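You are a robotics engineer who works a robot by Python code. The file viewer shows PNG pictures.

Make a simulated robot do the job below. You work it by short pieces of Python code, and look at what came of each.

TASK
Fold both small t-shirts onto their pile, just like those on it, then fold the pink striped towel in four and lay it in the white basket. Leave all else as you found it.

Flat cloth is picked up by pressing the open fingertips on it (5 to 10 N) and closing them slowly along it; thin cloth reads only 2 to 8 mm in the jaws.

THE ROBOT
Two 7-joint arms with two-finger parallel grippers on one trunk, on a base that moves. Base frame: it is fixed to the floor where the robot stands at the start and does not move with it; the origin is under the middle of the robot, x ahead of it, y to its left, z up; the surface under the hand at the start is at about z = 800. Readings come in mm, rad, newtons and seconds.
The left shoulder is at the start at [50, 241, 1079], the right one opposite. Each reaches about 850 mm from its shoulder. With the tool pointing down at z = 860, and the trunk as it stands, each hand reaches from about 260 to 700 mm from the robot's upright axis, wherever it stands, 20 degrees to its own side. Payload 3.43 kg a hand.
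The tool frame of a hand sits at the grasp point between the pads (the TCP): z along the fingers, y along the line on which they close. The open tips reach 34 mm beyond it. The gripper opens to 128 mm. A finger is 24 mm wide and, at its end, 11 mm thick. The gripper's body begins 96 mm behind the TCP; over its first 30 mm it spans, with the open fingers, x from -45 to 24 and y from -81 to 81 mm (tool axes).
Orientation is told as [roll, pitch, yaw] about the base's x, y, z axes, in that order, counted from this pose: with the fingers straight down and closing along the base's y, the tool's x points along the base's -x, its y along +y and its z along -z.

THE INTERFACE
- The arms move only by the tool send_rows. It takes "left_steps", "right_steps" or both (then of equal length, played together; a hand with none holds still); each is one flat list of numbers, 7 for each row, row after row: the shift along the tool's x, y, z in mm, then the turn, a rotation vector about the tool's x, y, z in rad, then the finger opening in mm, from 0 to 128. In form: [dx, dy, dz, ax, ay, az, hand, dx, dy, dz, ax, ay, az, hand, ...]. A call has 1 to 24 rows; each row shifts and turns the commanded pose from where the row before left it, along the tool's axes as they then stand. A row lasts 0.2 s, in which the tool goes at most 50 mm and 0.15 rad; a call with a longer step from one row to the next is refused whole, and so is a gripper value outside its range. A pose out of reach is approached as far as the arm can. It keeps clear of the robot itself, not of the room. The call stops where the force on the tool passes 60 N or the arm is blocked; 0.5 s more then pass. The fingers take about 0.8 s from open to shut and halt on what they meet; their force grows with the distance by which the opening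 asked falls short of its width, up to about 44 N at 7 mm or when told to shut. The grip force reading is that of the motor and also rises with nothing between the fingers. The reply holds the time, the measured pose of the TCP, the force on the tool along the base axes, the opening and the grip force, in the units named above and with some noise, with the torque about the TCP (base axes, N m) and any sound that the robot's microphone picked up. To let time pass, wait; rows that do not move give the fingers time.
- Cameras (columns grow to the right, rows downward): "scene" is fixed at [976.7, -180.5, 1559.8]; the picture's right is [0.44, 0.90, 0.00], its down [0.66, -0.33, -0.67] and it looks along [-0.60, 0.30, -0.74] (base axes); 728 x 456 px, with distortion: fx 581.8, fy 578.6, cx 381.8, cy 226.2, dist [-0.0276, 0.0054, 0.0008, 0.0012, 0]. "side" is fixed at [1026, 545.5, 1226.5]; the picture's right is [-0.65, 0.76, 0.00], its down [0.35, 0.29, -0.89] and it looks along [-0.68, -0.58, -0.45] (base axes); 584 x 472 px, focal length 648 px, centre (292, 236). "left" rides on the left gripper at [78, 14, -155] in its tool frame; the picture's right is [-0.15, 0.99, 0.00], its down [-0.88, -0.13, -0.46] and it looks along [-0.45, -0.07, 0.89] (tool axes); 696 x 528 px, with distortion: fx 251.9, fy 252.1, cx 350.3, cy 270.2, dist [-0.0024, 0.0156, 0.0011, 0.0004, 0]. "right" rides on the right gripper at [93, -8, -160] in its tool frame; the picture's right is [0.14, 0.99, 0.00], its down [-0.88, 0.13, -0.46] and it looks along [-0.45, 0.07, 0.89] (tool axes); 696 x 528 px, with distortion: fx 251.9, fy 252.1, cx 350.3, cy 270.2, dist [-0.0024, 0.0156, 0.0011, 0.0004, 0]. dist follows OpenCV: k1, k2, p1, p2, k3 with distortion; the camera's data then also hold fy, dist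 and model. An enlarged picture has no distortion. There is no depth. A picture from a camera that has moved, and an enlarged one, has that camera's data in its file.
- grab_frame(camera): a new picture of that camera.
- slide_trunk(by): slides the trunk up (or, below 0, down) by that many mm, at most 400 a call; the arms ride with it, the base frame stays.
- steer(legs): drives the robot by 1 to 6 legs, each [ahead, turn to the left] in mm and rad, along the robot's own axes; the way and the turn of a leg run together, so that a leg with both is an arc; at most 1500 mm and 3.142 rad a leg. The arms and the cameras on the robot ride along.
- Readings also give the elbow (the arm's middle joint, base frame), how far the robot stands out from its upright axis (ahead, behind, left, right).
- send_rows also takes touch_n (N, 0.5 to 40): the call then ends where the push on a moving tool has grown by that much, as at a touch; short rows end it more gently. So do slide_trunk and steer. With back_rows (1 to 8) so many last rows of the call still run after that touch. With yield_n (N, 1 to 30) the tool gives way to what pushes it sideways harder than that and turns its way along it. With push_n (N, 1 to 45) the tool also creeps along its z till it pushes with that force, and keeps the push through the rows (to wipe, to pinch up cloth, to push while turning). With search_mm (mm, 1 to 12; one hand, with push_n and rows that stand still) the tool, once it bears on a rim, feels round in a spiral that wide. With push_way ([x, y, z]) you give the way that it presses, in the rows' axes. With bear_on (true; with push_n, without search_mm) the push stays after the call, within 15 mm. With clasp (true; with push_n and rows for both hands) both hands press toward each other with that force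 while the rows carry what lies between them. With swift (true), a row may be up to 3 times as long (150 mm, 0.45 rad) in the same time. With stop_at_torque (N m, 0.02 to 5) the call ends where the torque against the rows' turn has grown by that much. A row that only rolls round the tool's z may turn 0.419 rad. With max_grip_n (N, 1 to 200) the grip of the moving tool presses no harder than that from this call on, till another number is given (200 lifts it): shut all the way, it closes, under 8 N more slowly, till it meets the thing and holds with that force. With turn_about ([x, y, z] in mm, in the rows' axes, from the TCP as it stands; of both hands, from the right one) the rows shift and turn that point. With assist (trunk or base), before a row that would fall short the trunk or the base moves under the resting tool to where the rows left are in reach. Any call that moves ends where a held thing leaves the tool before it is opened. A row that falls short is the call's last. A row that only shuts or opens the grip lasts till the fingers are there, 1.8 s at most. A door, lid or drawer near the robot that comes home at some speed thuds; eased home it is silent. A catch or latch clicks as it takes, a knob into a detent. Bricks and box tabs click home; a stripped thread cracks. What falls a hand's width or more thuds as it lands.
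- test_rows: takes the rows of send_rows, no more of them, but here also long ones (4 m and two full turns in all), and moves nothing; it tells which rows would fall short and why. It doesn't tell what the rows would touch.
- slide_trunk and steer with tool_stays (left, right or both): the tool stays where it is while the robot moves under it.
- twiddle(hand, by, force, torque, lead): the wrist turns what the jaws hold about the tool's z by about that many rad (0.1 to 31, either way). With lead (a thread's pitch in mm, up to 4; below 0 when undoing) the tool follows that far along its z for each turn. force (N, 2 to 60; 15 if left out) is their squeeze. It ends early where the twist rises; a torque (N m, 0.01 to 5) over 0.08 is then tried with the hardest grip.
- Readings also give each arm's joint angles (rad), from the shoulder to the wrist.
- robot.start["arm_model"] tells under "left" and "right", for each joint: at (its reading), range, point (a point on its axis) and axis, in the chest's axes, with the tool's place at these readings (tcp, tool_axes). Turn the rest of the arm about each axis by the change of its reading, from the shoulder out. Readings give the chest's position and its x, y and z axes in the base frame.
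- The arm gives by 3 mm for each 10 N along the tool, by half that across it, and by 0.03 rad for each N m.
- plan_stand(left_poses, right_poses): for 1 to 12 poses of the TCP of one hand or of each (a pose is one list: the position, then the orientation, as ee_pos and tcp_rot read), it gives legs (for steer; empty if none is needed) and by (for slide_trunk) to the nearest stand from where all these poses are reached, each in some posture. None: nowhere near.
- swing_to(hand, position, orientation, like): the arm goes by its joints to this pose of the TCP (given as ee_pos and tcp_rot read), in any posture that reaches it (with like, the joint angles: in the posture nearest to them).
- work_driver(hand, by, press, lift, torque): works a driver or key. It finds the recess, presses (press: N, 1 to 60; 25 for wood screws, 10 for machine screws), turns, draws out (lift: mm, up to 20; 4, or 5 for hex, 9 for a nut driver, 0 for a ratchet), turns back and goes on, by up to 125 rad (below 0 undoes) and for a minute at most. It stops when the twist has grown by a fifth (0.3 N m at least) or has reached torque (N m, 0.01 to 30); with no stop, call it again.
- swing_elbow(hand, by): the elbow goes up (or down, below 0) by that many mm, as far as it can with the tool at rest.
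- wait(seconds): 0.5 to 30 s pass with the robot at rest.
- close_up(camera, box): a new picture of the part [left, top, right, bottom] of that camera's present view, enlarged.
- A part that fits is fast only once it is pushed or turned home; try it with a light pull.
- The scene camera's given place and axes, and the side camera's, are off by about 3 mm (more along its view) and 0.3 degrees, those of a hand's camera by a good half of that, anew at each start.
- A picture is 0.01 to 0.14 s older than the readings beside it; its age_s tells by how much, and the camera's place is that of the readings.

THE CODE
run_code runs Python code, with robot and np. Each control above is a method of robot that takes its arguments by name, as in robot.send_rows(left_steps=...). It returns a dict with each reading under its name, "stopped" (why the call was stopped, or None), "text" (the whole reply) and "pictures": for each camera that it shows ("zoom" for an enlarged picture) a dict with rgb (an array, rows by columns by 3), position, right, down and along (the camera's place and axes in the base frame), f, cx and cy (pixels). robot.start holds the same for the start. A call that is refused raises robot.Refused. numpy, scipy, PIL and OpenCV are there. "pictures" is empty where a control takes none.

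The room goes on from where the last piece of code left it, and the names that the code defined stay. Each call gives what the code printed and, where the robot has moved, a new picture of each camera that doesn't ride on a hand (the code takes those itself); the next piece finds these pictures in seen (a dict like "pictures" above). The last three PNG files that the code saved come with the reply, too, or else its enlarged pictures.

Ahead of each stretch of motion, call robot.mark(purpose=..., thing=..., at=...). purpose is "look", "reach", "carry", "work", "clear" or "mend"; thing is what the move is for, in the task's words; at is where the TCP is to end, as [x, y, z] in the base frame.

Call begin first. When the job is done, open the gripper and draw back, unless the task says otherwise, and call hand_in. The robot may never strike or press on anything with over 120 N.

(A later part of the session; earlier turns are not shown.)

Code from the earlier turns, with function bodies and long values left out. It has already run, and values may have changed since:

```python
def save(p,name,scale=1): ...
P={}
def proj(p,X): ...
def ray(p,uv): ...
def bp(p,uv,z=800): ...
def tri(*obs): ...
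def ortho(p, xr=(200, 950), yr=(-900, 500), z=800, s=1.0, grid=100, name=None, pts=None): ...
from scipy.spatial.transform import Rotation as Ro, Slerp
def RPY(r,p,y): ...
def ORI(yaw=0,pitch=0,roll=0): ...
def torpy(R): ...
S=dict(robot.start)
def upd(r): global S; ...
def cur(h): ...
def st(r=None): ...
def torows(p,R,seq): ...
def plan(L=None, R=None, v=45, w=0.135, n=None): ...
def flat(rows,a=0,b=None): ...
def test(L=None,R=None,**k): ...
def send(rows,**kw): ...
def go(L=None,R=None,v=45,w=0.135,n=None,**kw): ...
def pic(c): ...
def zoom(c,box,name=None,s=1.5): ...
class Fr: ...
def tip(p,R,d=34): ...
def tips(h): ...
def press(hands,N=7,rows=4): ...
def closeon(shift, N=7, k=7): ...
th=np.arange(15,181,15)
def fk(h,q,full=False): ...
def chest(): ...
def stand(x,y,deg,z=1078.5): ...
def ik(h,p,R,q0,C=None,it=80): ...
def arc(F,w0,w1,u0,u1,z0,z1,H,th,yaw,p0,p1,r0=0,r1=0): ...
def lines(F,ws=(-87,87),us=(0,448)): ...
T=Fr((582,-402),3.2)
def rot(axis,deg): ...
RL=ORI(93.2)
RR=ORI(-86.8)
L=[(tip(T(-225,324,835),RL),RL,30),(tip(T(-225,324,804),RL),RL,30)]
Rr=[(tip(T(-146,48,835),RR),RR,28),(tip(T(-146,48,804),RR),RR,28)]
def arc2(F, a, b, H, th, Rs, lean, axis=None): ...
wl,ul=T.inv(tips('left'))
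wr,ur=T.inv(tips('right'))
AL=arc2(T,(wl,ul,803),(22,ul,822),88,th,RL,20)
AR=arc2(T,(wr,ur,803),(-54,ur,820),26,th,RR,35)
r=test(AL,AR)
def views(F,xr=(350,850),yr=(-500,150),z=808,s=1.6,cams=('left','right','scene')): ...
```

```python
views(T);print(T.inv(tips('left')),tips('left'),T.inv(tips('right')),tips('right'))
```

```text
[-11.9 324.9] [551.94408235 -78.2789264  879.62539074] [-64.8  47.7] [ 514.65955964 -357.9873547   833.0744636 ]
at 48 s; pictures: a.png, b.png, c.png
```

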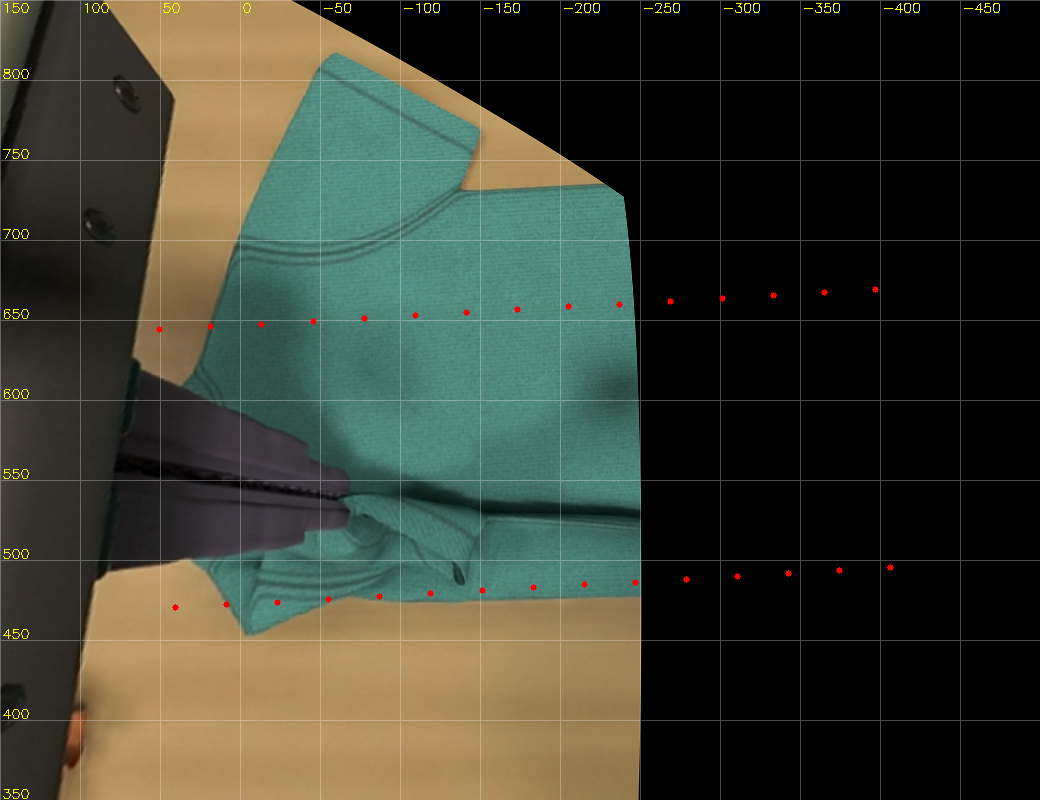

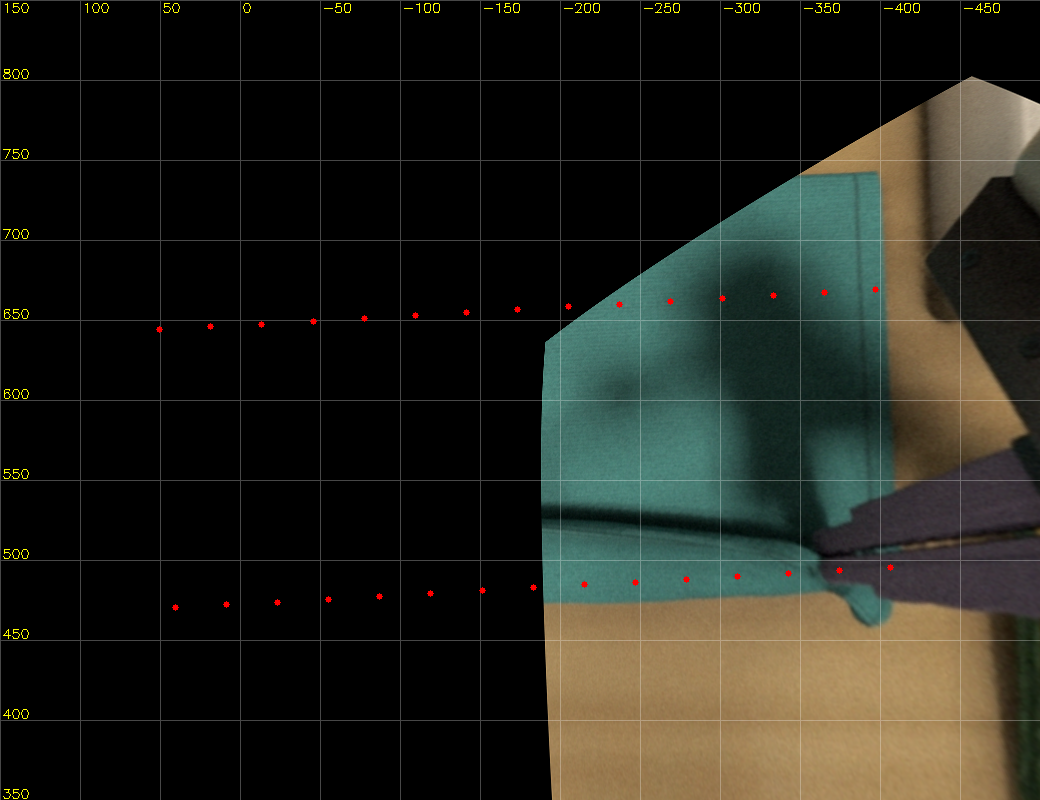

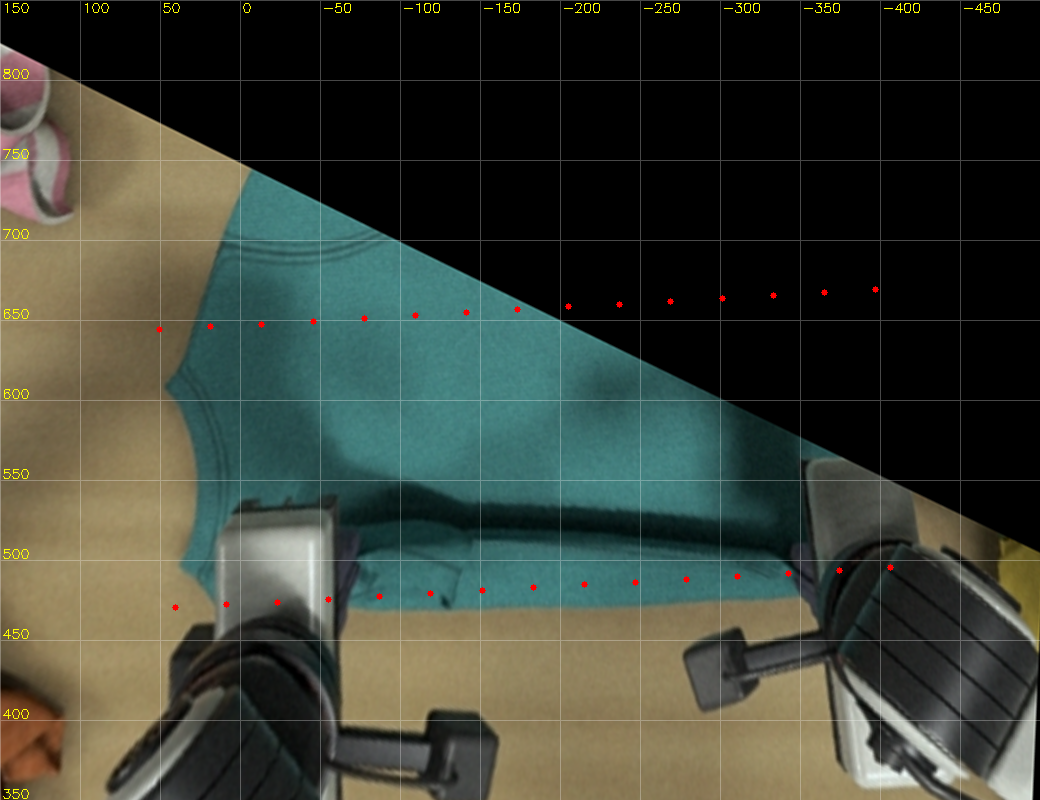

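```python
def key(F,w,u,z,Rs,lean,g=None,axis=None):
    R=rot(F.u if axis is None else axis,lean)@Rs;return (tip(F(w,u,z),R),R,g)
L=[key(T,22,325,858,RL,18),key(T,44,325,826,RL,20)]
Rr=[key(T,-48,46,829,RR,34),key(T,-36,44,820,RR,42)]
r=test(L,Rr)
if 'every row' in r['text']:
    go(L,Rr,v=25);st();pic('left');pic('right')
    ortho(P['left'],name='a.png',xr=(350,850),yr=(-500,150),z=810,s=1.6,grid=50,pts=lines(T))
    save(P['right'],'r.png',1.5);zoom('side',[0,90,320,350],'s.png',2)
```

```text
4 rows; every row is in reach
t 53.0 stop None base [74.4, -240.9, 0.034] chest [74.5, -244.0, 1079.3]
  left [619.6 -74.8 857. ] rpy [20.1  0.  93.1] F [-1.3  2.8  0.4] w 1.7 gf 44.2 elb [424.0, 46.0, 1088.0] q [ 1.61  0.19 -1.68  0.69 -1.29  1.83 -1.03]
  right [ 563.8 -359.2  844.8] rpy [-41.7   0.3 -87. ] F [-1.3  0.3  0.2] w 1.7 gf 43.4 elb [439.0, -437.0, 1083.0] q [ 1.64 -0.08 -2.56  0.4  -0.39  2.   -1.27]
at 53 s; pictures: scene, side, a.png, r.png, s.png
```

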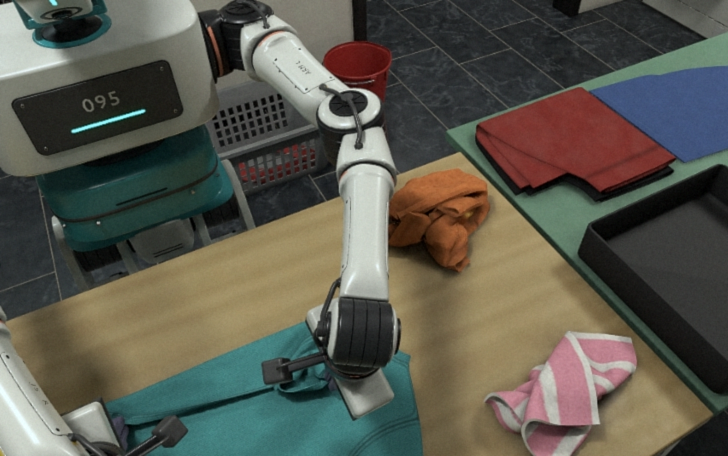

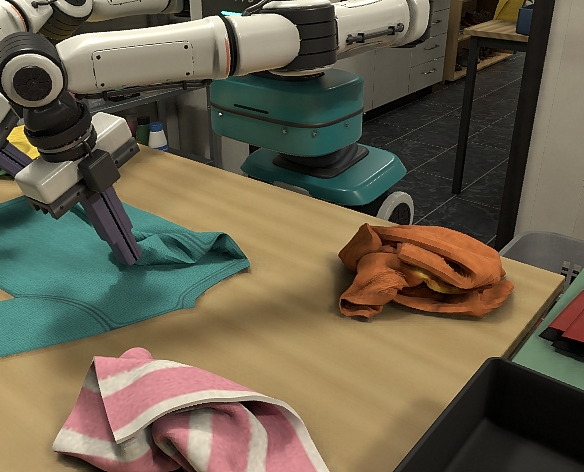

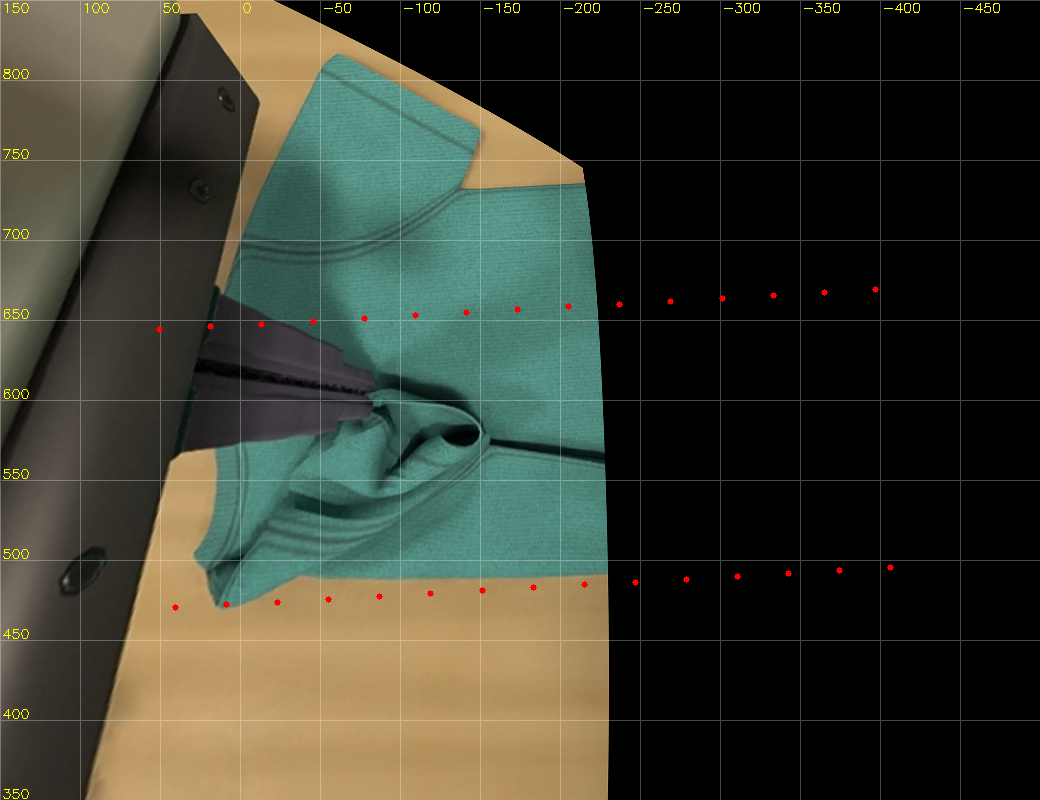

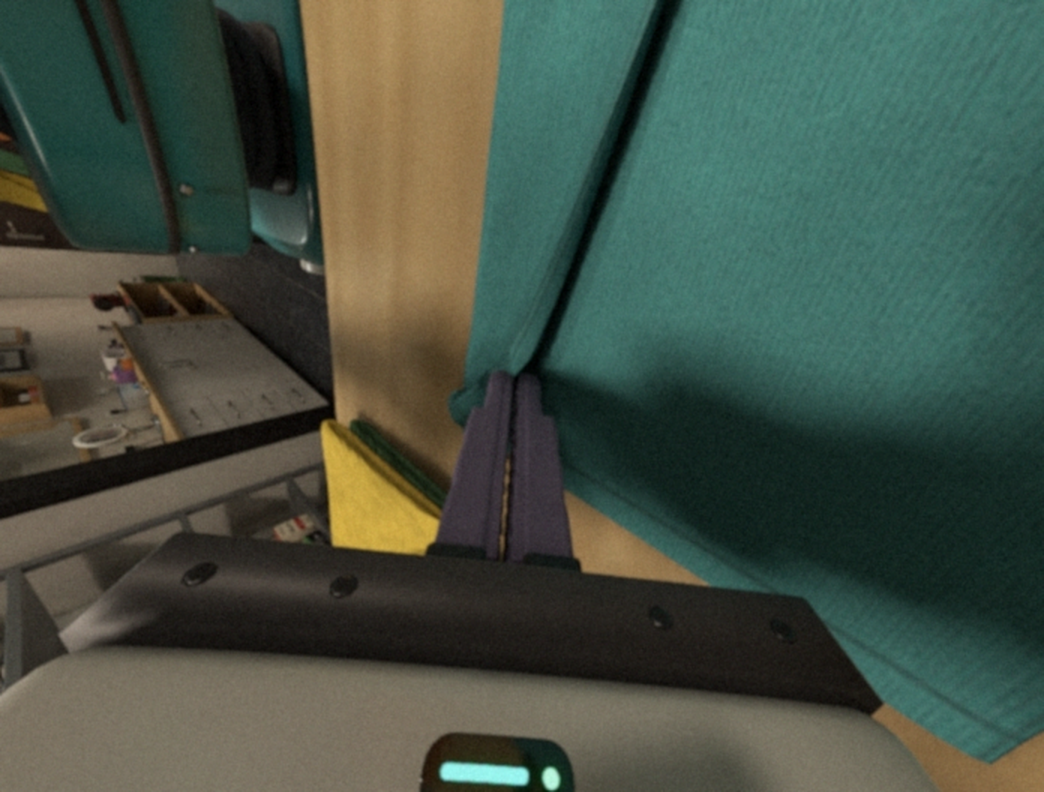

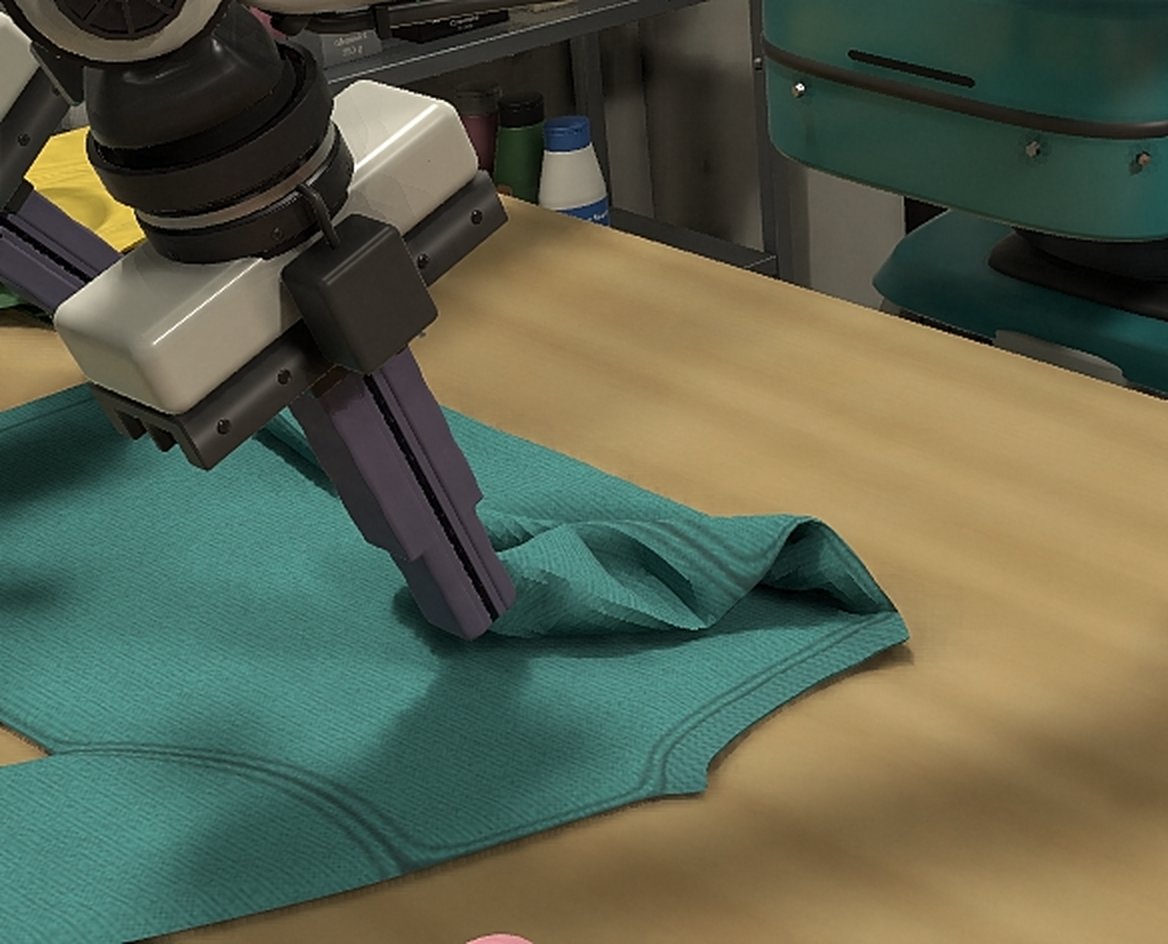

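```python
robot.mark(purpose='clear',thing='teal t-shirt',at=list(T(60,325,950)))
L=[key(T,47,328,826,RL,20,26),key(T,60,330,850,RL,14,30),key(T,70,330,930,RL,0,30)]
Rr=[key(T,-36,44,824,RR,40,22),key(T,-22,44,846,RR,30,30),key(T,20,44,930,RR,0,30)]
r=test(L,Rr)
if 'every row' in r['text']:
    go(L,Rr,v=35,n=[3,2,3]);st();views(T,cams=('left','right'));zoom('side',[0,90,320,350],'s.png',2)
```

```text
7 rows; every row is in reach
t 55.5 stop None base [74.4, -240.8, 0.034] chest [74.5, -243.7, 1079.1]
  left [633.8 -67.7 964.7] rpy [-0.3  0.1 93.2] F [-1.9  1.3 -2. ] w 30.0 gf 0.1 elb [396.0, 112.0, 1155.0] q [ 1.84  0.41 -1.63  1.15 -1.37  1.71 -0.8 ]
  right [ 602.6 -355.7  964.7] rpy [ -0.1  -0.3 -86.5] F [-2.3 -2.7 -2.1] w 29.7 gf 0.1 elb [386.0, -560.0, 1240.0] q [ 2.18  0.33 -2.15  1.34 -0.93  1.4  -0.82]
at 55 s; pictures: scene, side, a.png, b.png, s.png
```

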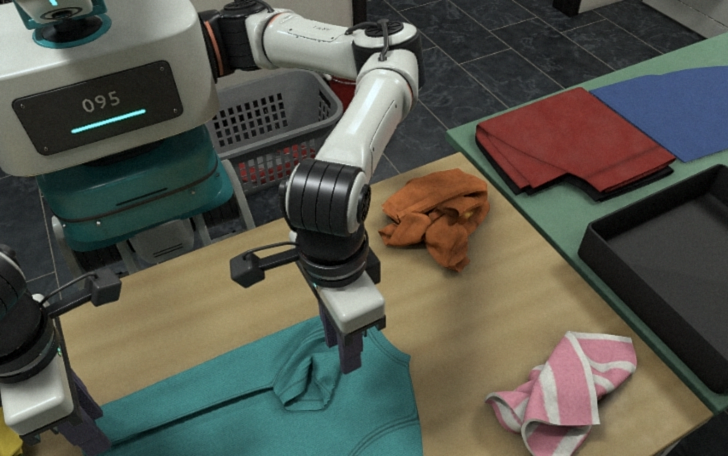

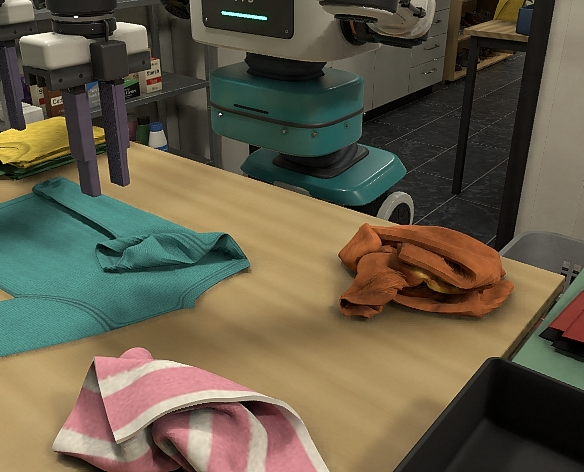

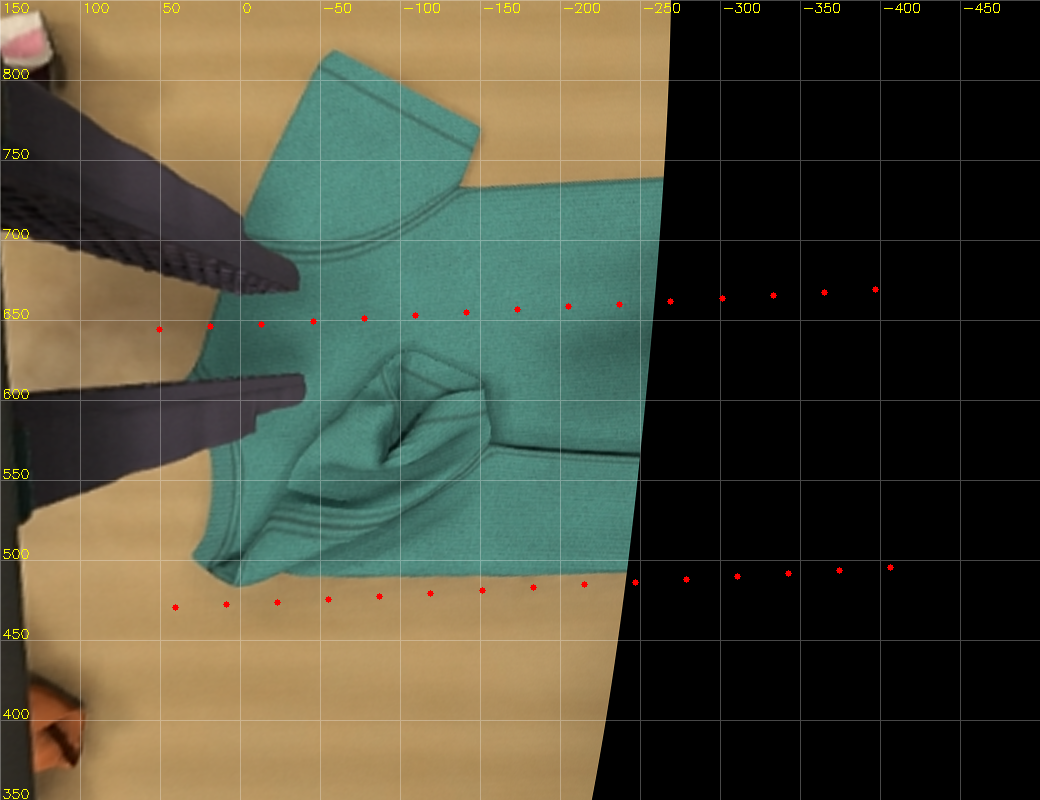

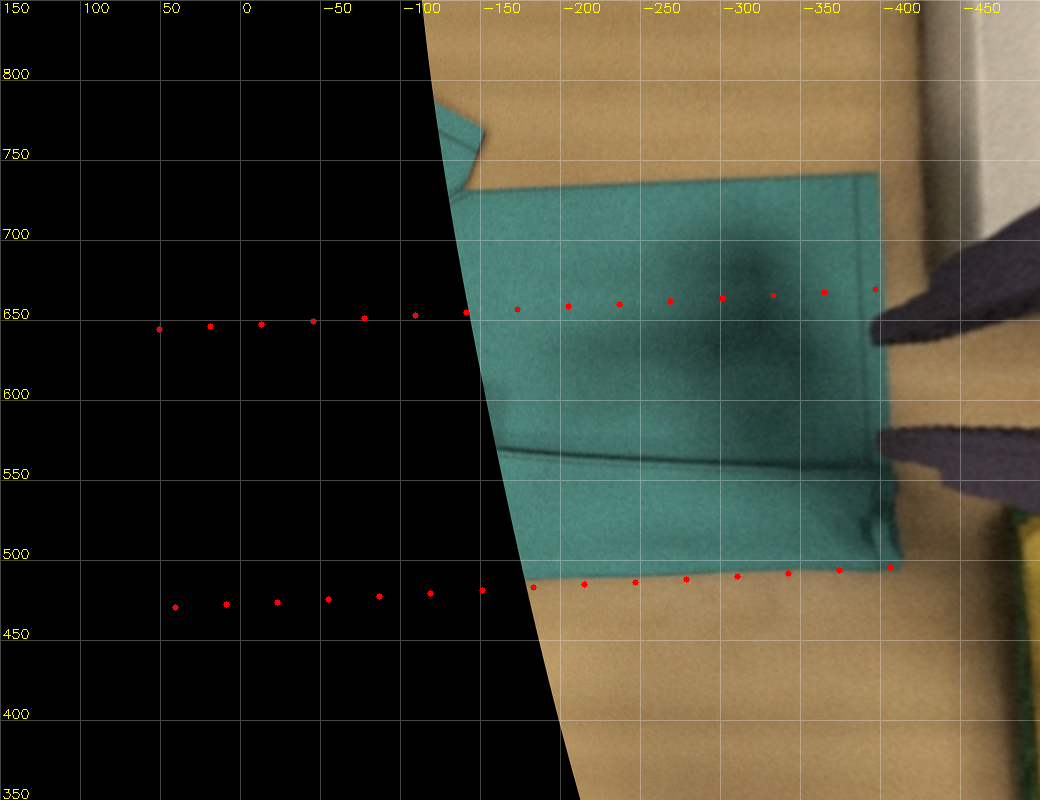

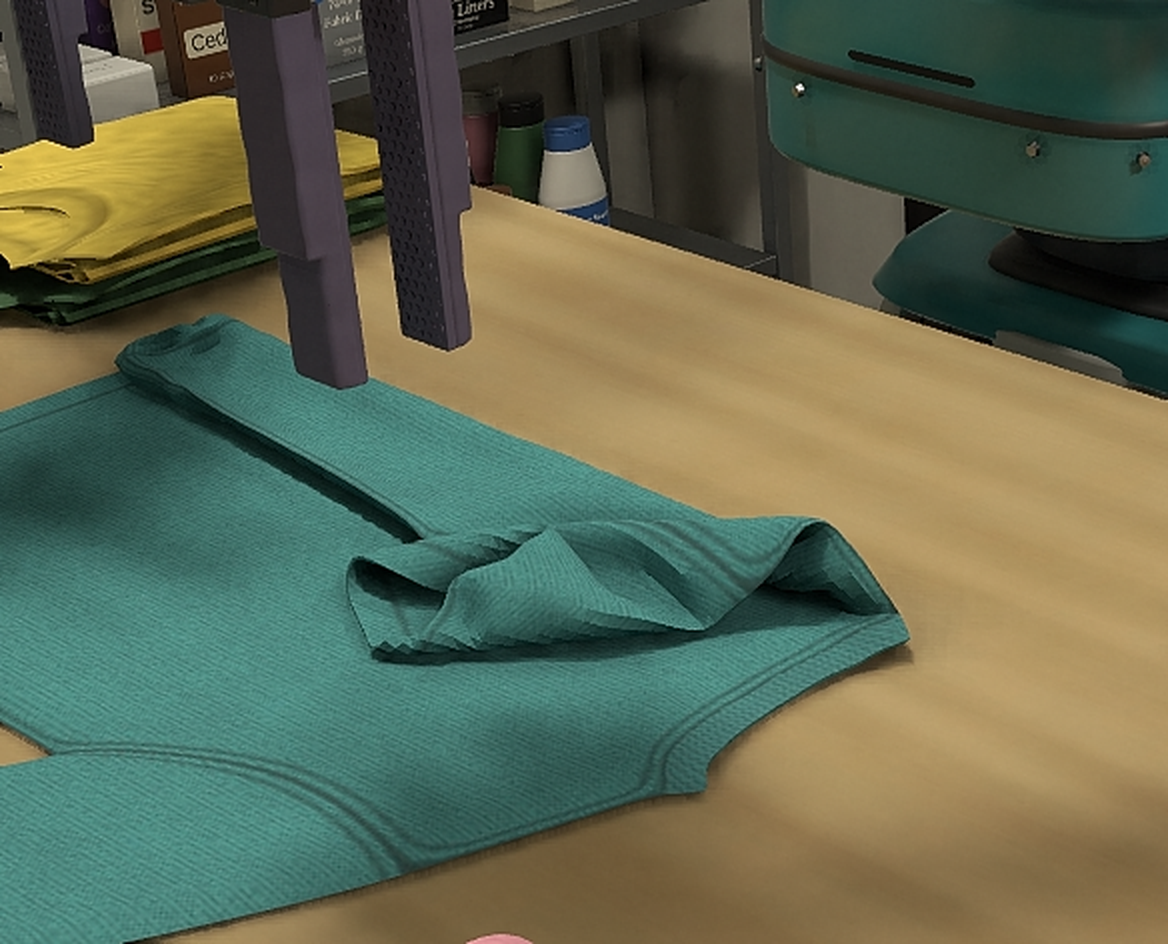

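```python
def zat(c,X,half,name,s=1.5,fresh=True):
    p=pic(c) if fresh else P[c];uv=proj(p,X);H,W=p['rgb'].shape[:2];hv=half*H/W
    u=np.clip(uv[0],half,W-half);v=np.clip(uv[1],hv,H-hv)
    return zoom(c,[u-half,v-hv,u+half,v+hv],name,s)
Za=zat('left',[560,-70,820],130,'a.png');Zb=zat('scene',[560,-70,820],90,'b.png');Zc=zat('right',[530,-380,815],90,'c.png')
```

```text
at 55 s; pictures: a.png, b.png, c.png
```

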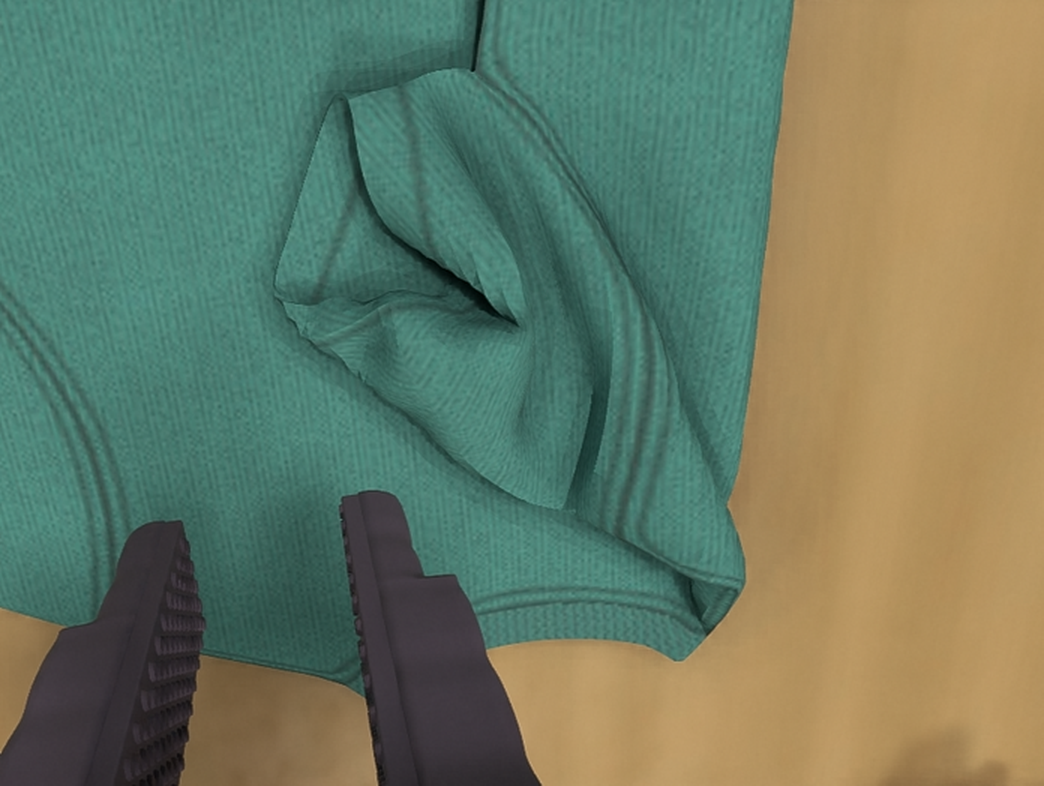

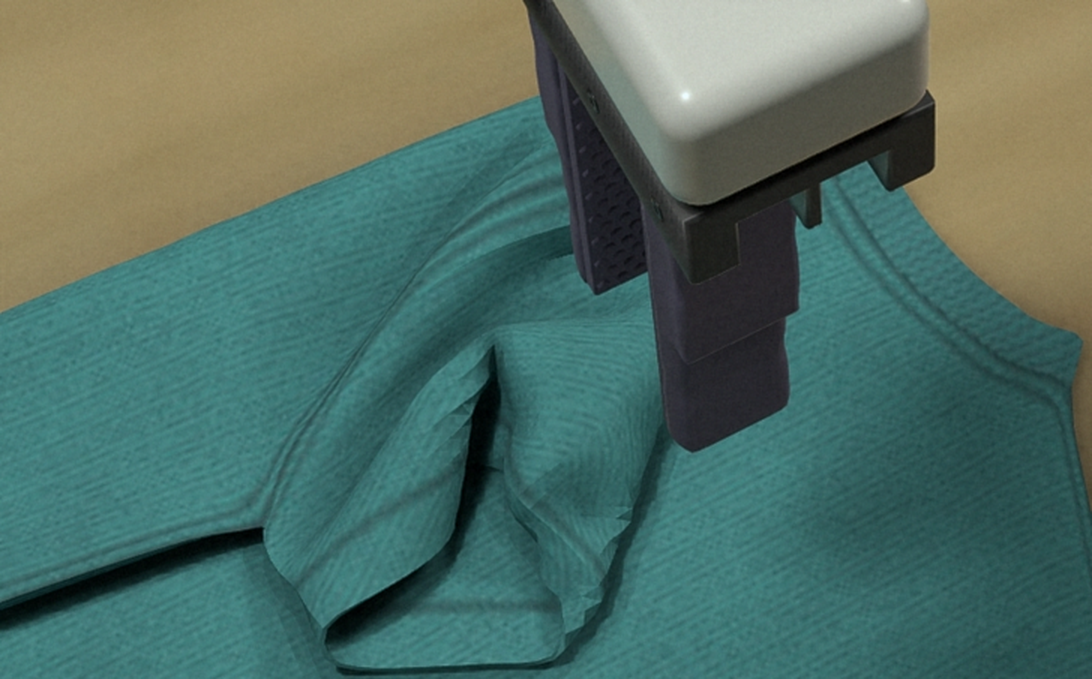

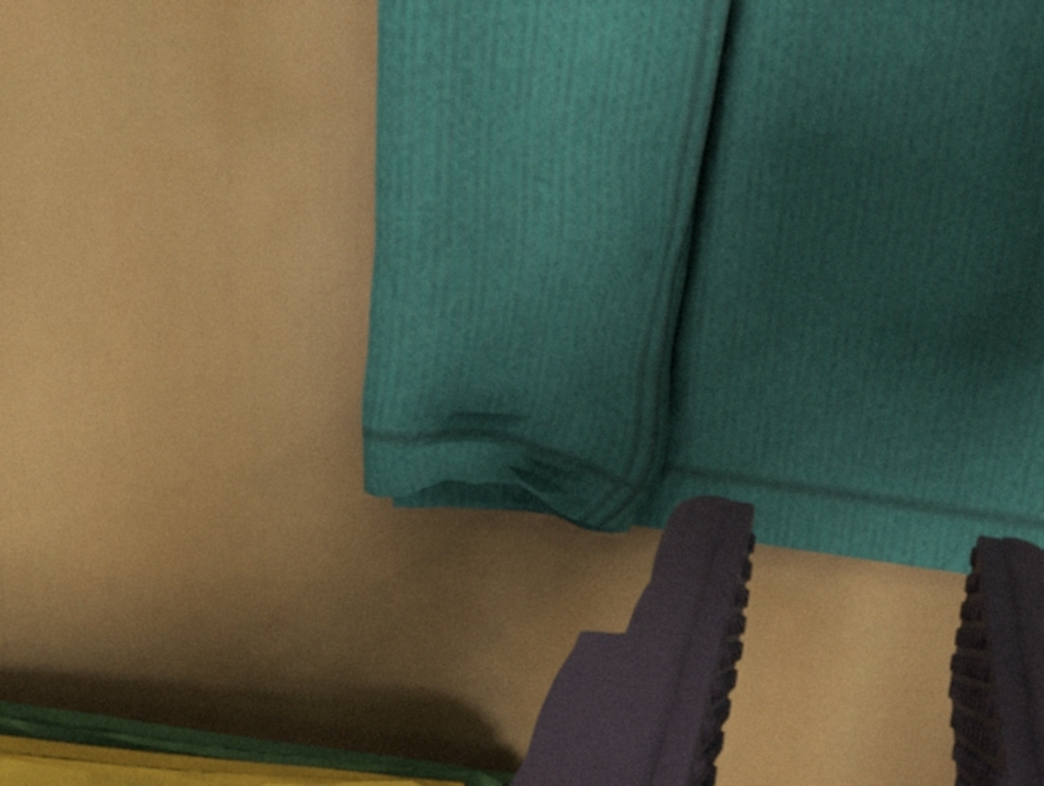

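```python
Zd=zoom('side',[0,90,320,350])
print('apex',tri((Za,(519/1.5,324/1.5)),(Zb,(495/1.5,345/1.5)),(Zd,(555/2,528/2))))
print('upper corner',tri((Za,(277/1.5,298/1.5)),(Zb,(560/1.5,655/1.5)),(Zd,(378/2,656/2))))
print('lower corner',tri((Za,(345/1.5,98/1.5)),(Zb,(326/1.5,628/1.5)),(Zd,(353/2,558/2))))
print('top edge kink',tri((Za,(562/1.5,508/1.5)),(Zd,(703/2,628/2))))
print('shoulder loop',tri((Za,(744/1.5,585/1.5)),(Zd,(812/2,520/2))))
print('lobe',tri((Za,(388/1.5,312/1.5)),(Zb,(512/1.5,490/1.5)),(Zd,(452/2,585/2))))
```

```text
apex (array([565.1, -89.2, 837.9]), [4.3, 4.2, 0.4])
upper corner (array([ 632.3, -100.8,  811.7]), [2.3, 3.7, 3.9])
lower corner (array([ 609.3, -148. ,  825.5]), [3.5, 4.6, 2.9])
top edge kink (array([546.6, -30.6, 810.8]), [1.2, 1.2])
shoulder loop (array([502.7, -15.4, 844. ]), [3.3, 3.3])
lobe (array([600.7, -97.2, 829.5]), [1.4, 4.7, 4.6])
at 55 s; pictures: 106_zoom.png
```

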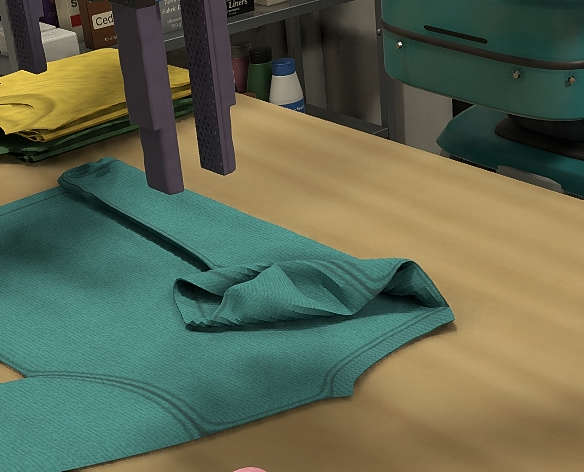

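```python
def K(p,R,g=None): return (tip(p,R),R,g)
robot.mark(purpose='mend',thing='teal t-shirt',at=[578,-72,847])
go([K([578,-72,860],RL,46),K([578,-72,813],RL,46),K([578,-72,813],RL,0)],n=[2,2,5]);st()
save(pic('left'),'l.png',1.5)
if S['left_grip_width']>1:
    go([K([586,-66,836],RL),K([608,-54,832],RL),K([614,-52,820],RL)],v=15);st()
    ortho(pic('left'),name='a.png',xr=(350,850),yr=(-300,150),z=810,s=1.6,grid=50,pts=lines(T));zoom('side',[0,90,320,350],'s.png',2)
```

```text
t 59.1 stop None base [74.4, -240.9, 0.034] chest [74.3, -243.9, 1079.1]
  left [577.  -72.5 847.6] rpy [ 0.2 -0.3 93.1] F [-2.   1.6 -0.5] w 2.6 gf 43.5 elb [384.0, 155.0, 1108.0] q [ 1.69  0.56 -1.72  1.53 -1.47  1.49 -0.58]
  right [ 602.6 -356.1  964.5] rpy [ -0.2  -0.3 -86.5] F [-1.2 -1.1 -1.3] w 29.7 gf 0.1 elb [387.0, -560.0, 1239.0] q [ 2.17  0.33 -2.16  1.34 -0.93  1.41 -0.82]
t 60.8 stop None base [74.5, -240.9, 0.034] chest [74.3, -243.9, 1079.1]
  left [613.7 -52.1 853.7] rpy [-0.1  0.1 93.1] F [-1.6  2.3  0.4] w 2.6 gf 43.6 elb [388.0, 147.0, 1106.0] q [ 1.68  0.53 -1.71  1.36 -1.46  1.51 -0.73]
  right [ 602.5 -356.2  964.5] rpy [ -0.2  -0.3 -86.5] F [-2.9 -1.4 -2.1] w 29.7 gf 0.0 elb [387.0, -560.0, 1240.0] q [ 2.17  0.33 -2.16  1.34 -0.93  1.41 -0.82]
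at 61 s; pictures: scene, side, l.png, a.png, s.png
```

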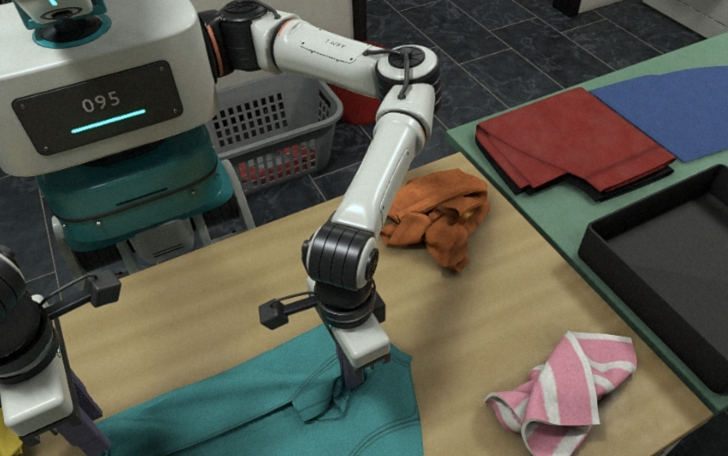

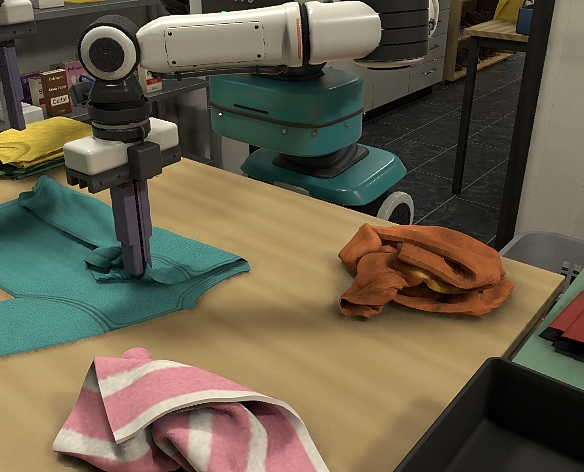

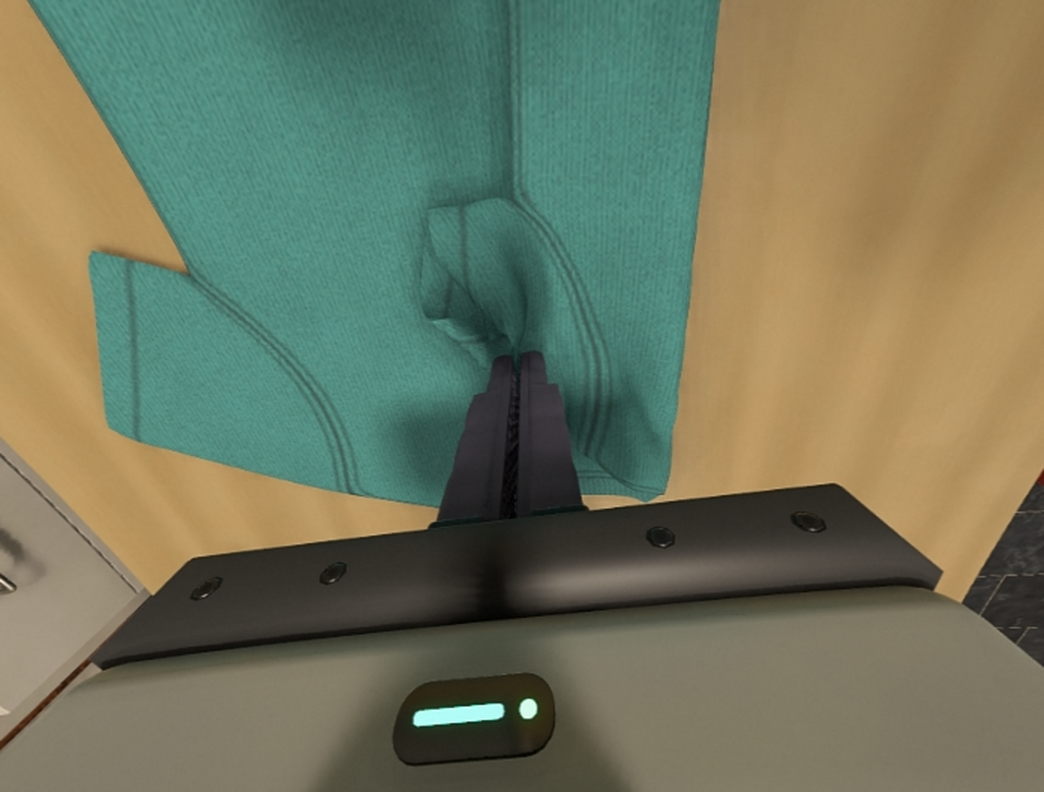

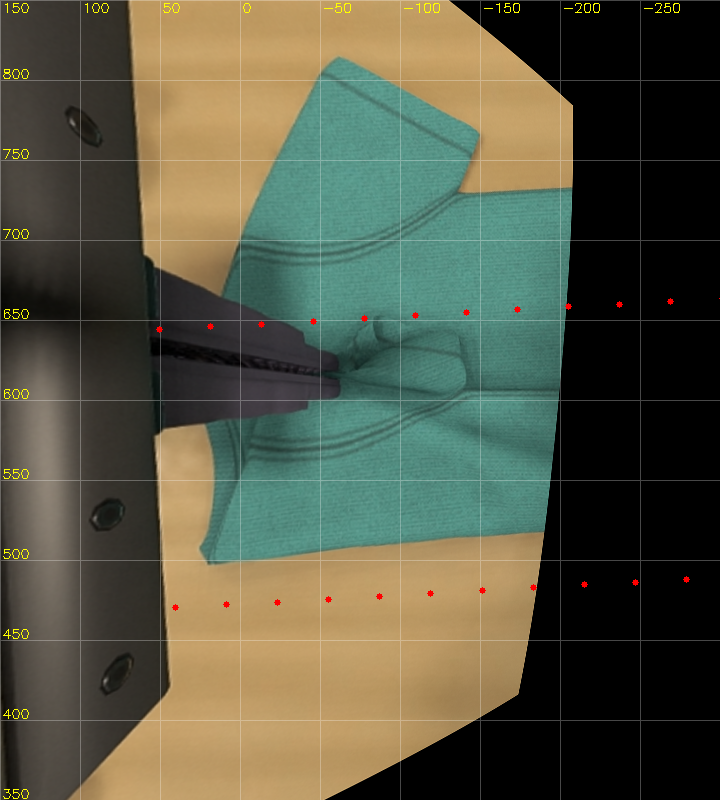

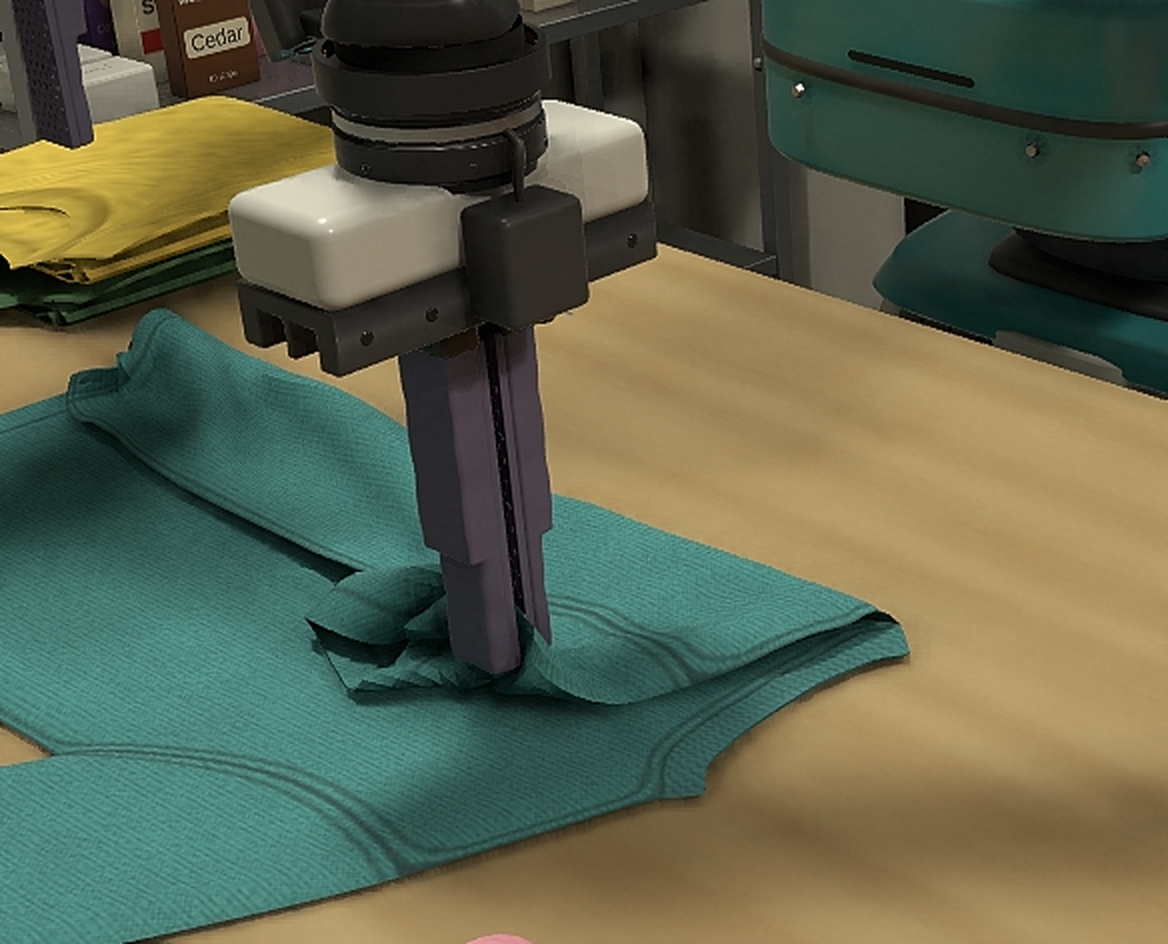

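```python
ortho(pic('right'),name='a.png',xr=(350,850),yr=(-500,0),z=810,s=1.6,grid=50,pts=lines(T))
ortho(pic('scene'),name='b.png',xr=(350,850),yr=(-500,150),z=808,s=1.6,grid=50,pts=lines(T))
Zc=zat('right',[530,-340,815],150,'c.png')
```

```text
at 61 s; pictures: a.png, b.png, c.png
```

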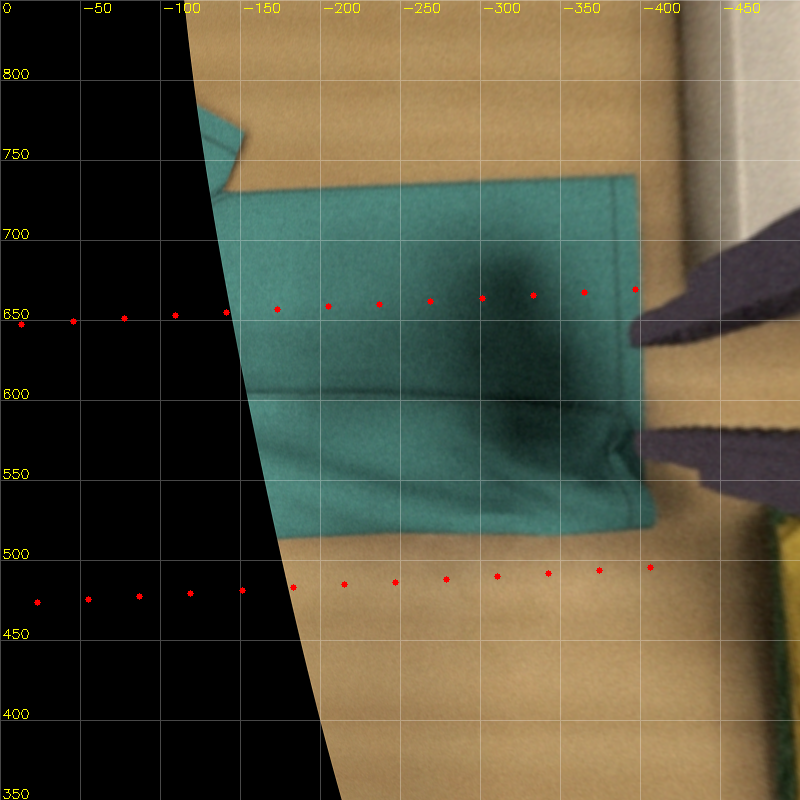

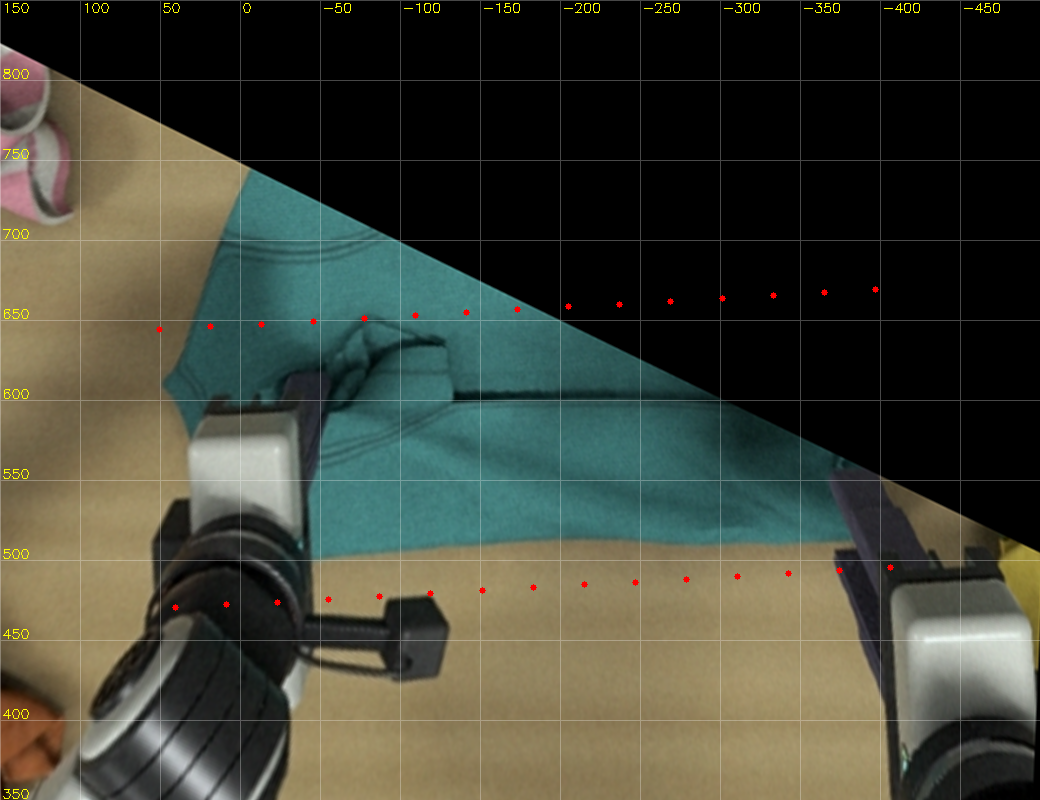

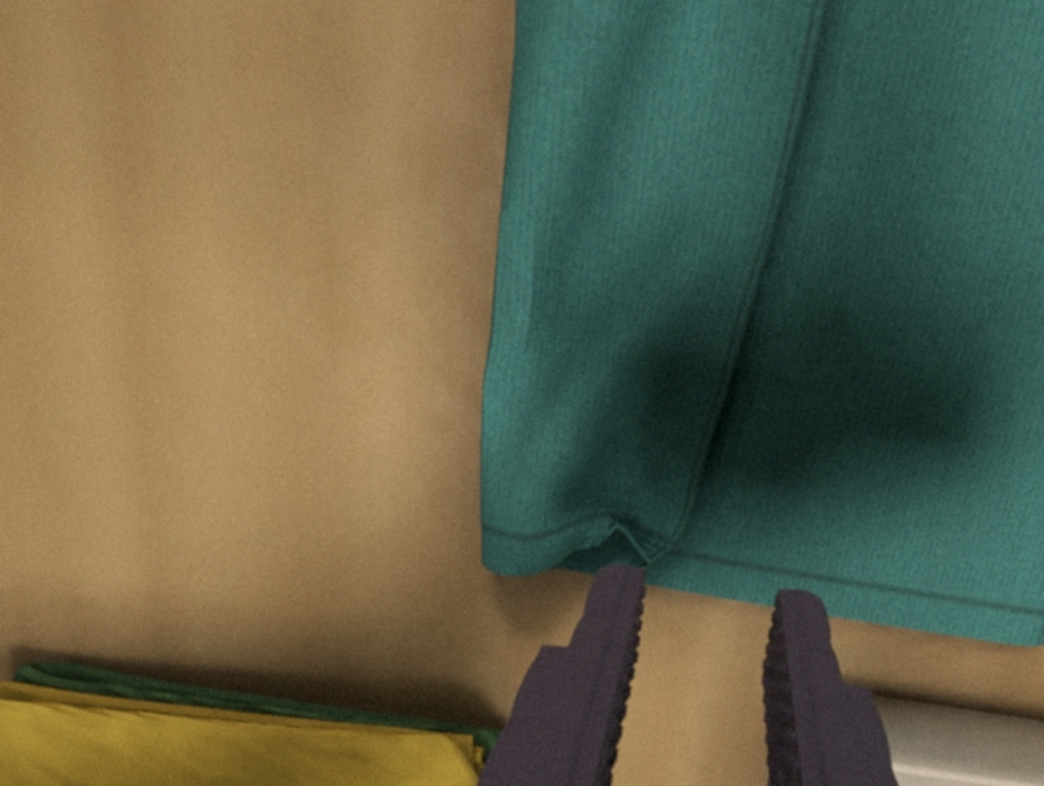

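```python
go([K([574,-60,818],RL)],v=8);st()
ortho(pic('left'),name='a.png',xr=(350,850),yr=(-300,150),z=810,s=1.6,grid=50,pts=lines(T));ortho(pic('right'),name='b.png',xr=(350,850),yr=(-500,0),z=810,s=1.6,grid=50,pts=lines(T));zoom('side',[0,90,320,350],'s.png',2)
```

```text
t 62.5 stop None base [74.4, -240.8, 0.034] chest [74.4, -243.9, 1079.1]
  left [574.5 -59.8 852.1] rpy [ 0.2 -0.2 93.6] F [ 1.8  1.8 -1.3] w 2.6 gf 44.3 elb [378.0, 165.0, 1108.0] q [ 1.69  0.6  -1.71  1.56 -1.47  1.5  -0.59]
  right [ 602.6 -356.1  964.4] rpy [ -0.2  -0.3 -86.5] F [-2.3 -1.4 -0.7] w 29.7 gf 0.0 elb [387.0, -560.0, 1239.0] q [ 2.17  0.33 -2.15  1.34 -0.93  1.41 -0.82]
at 63 s; pictures: scene, side, a.png, b.png, s.png
```

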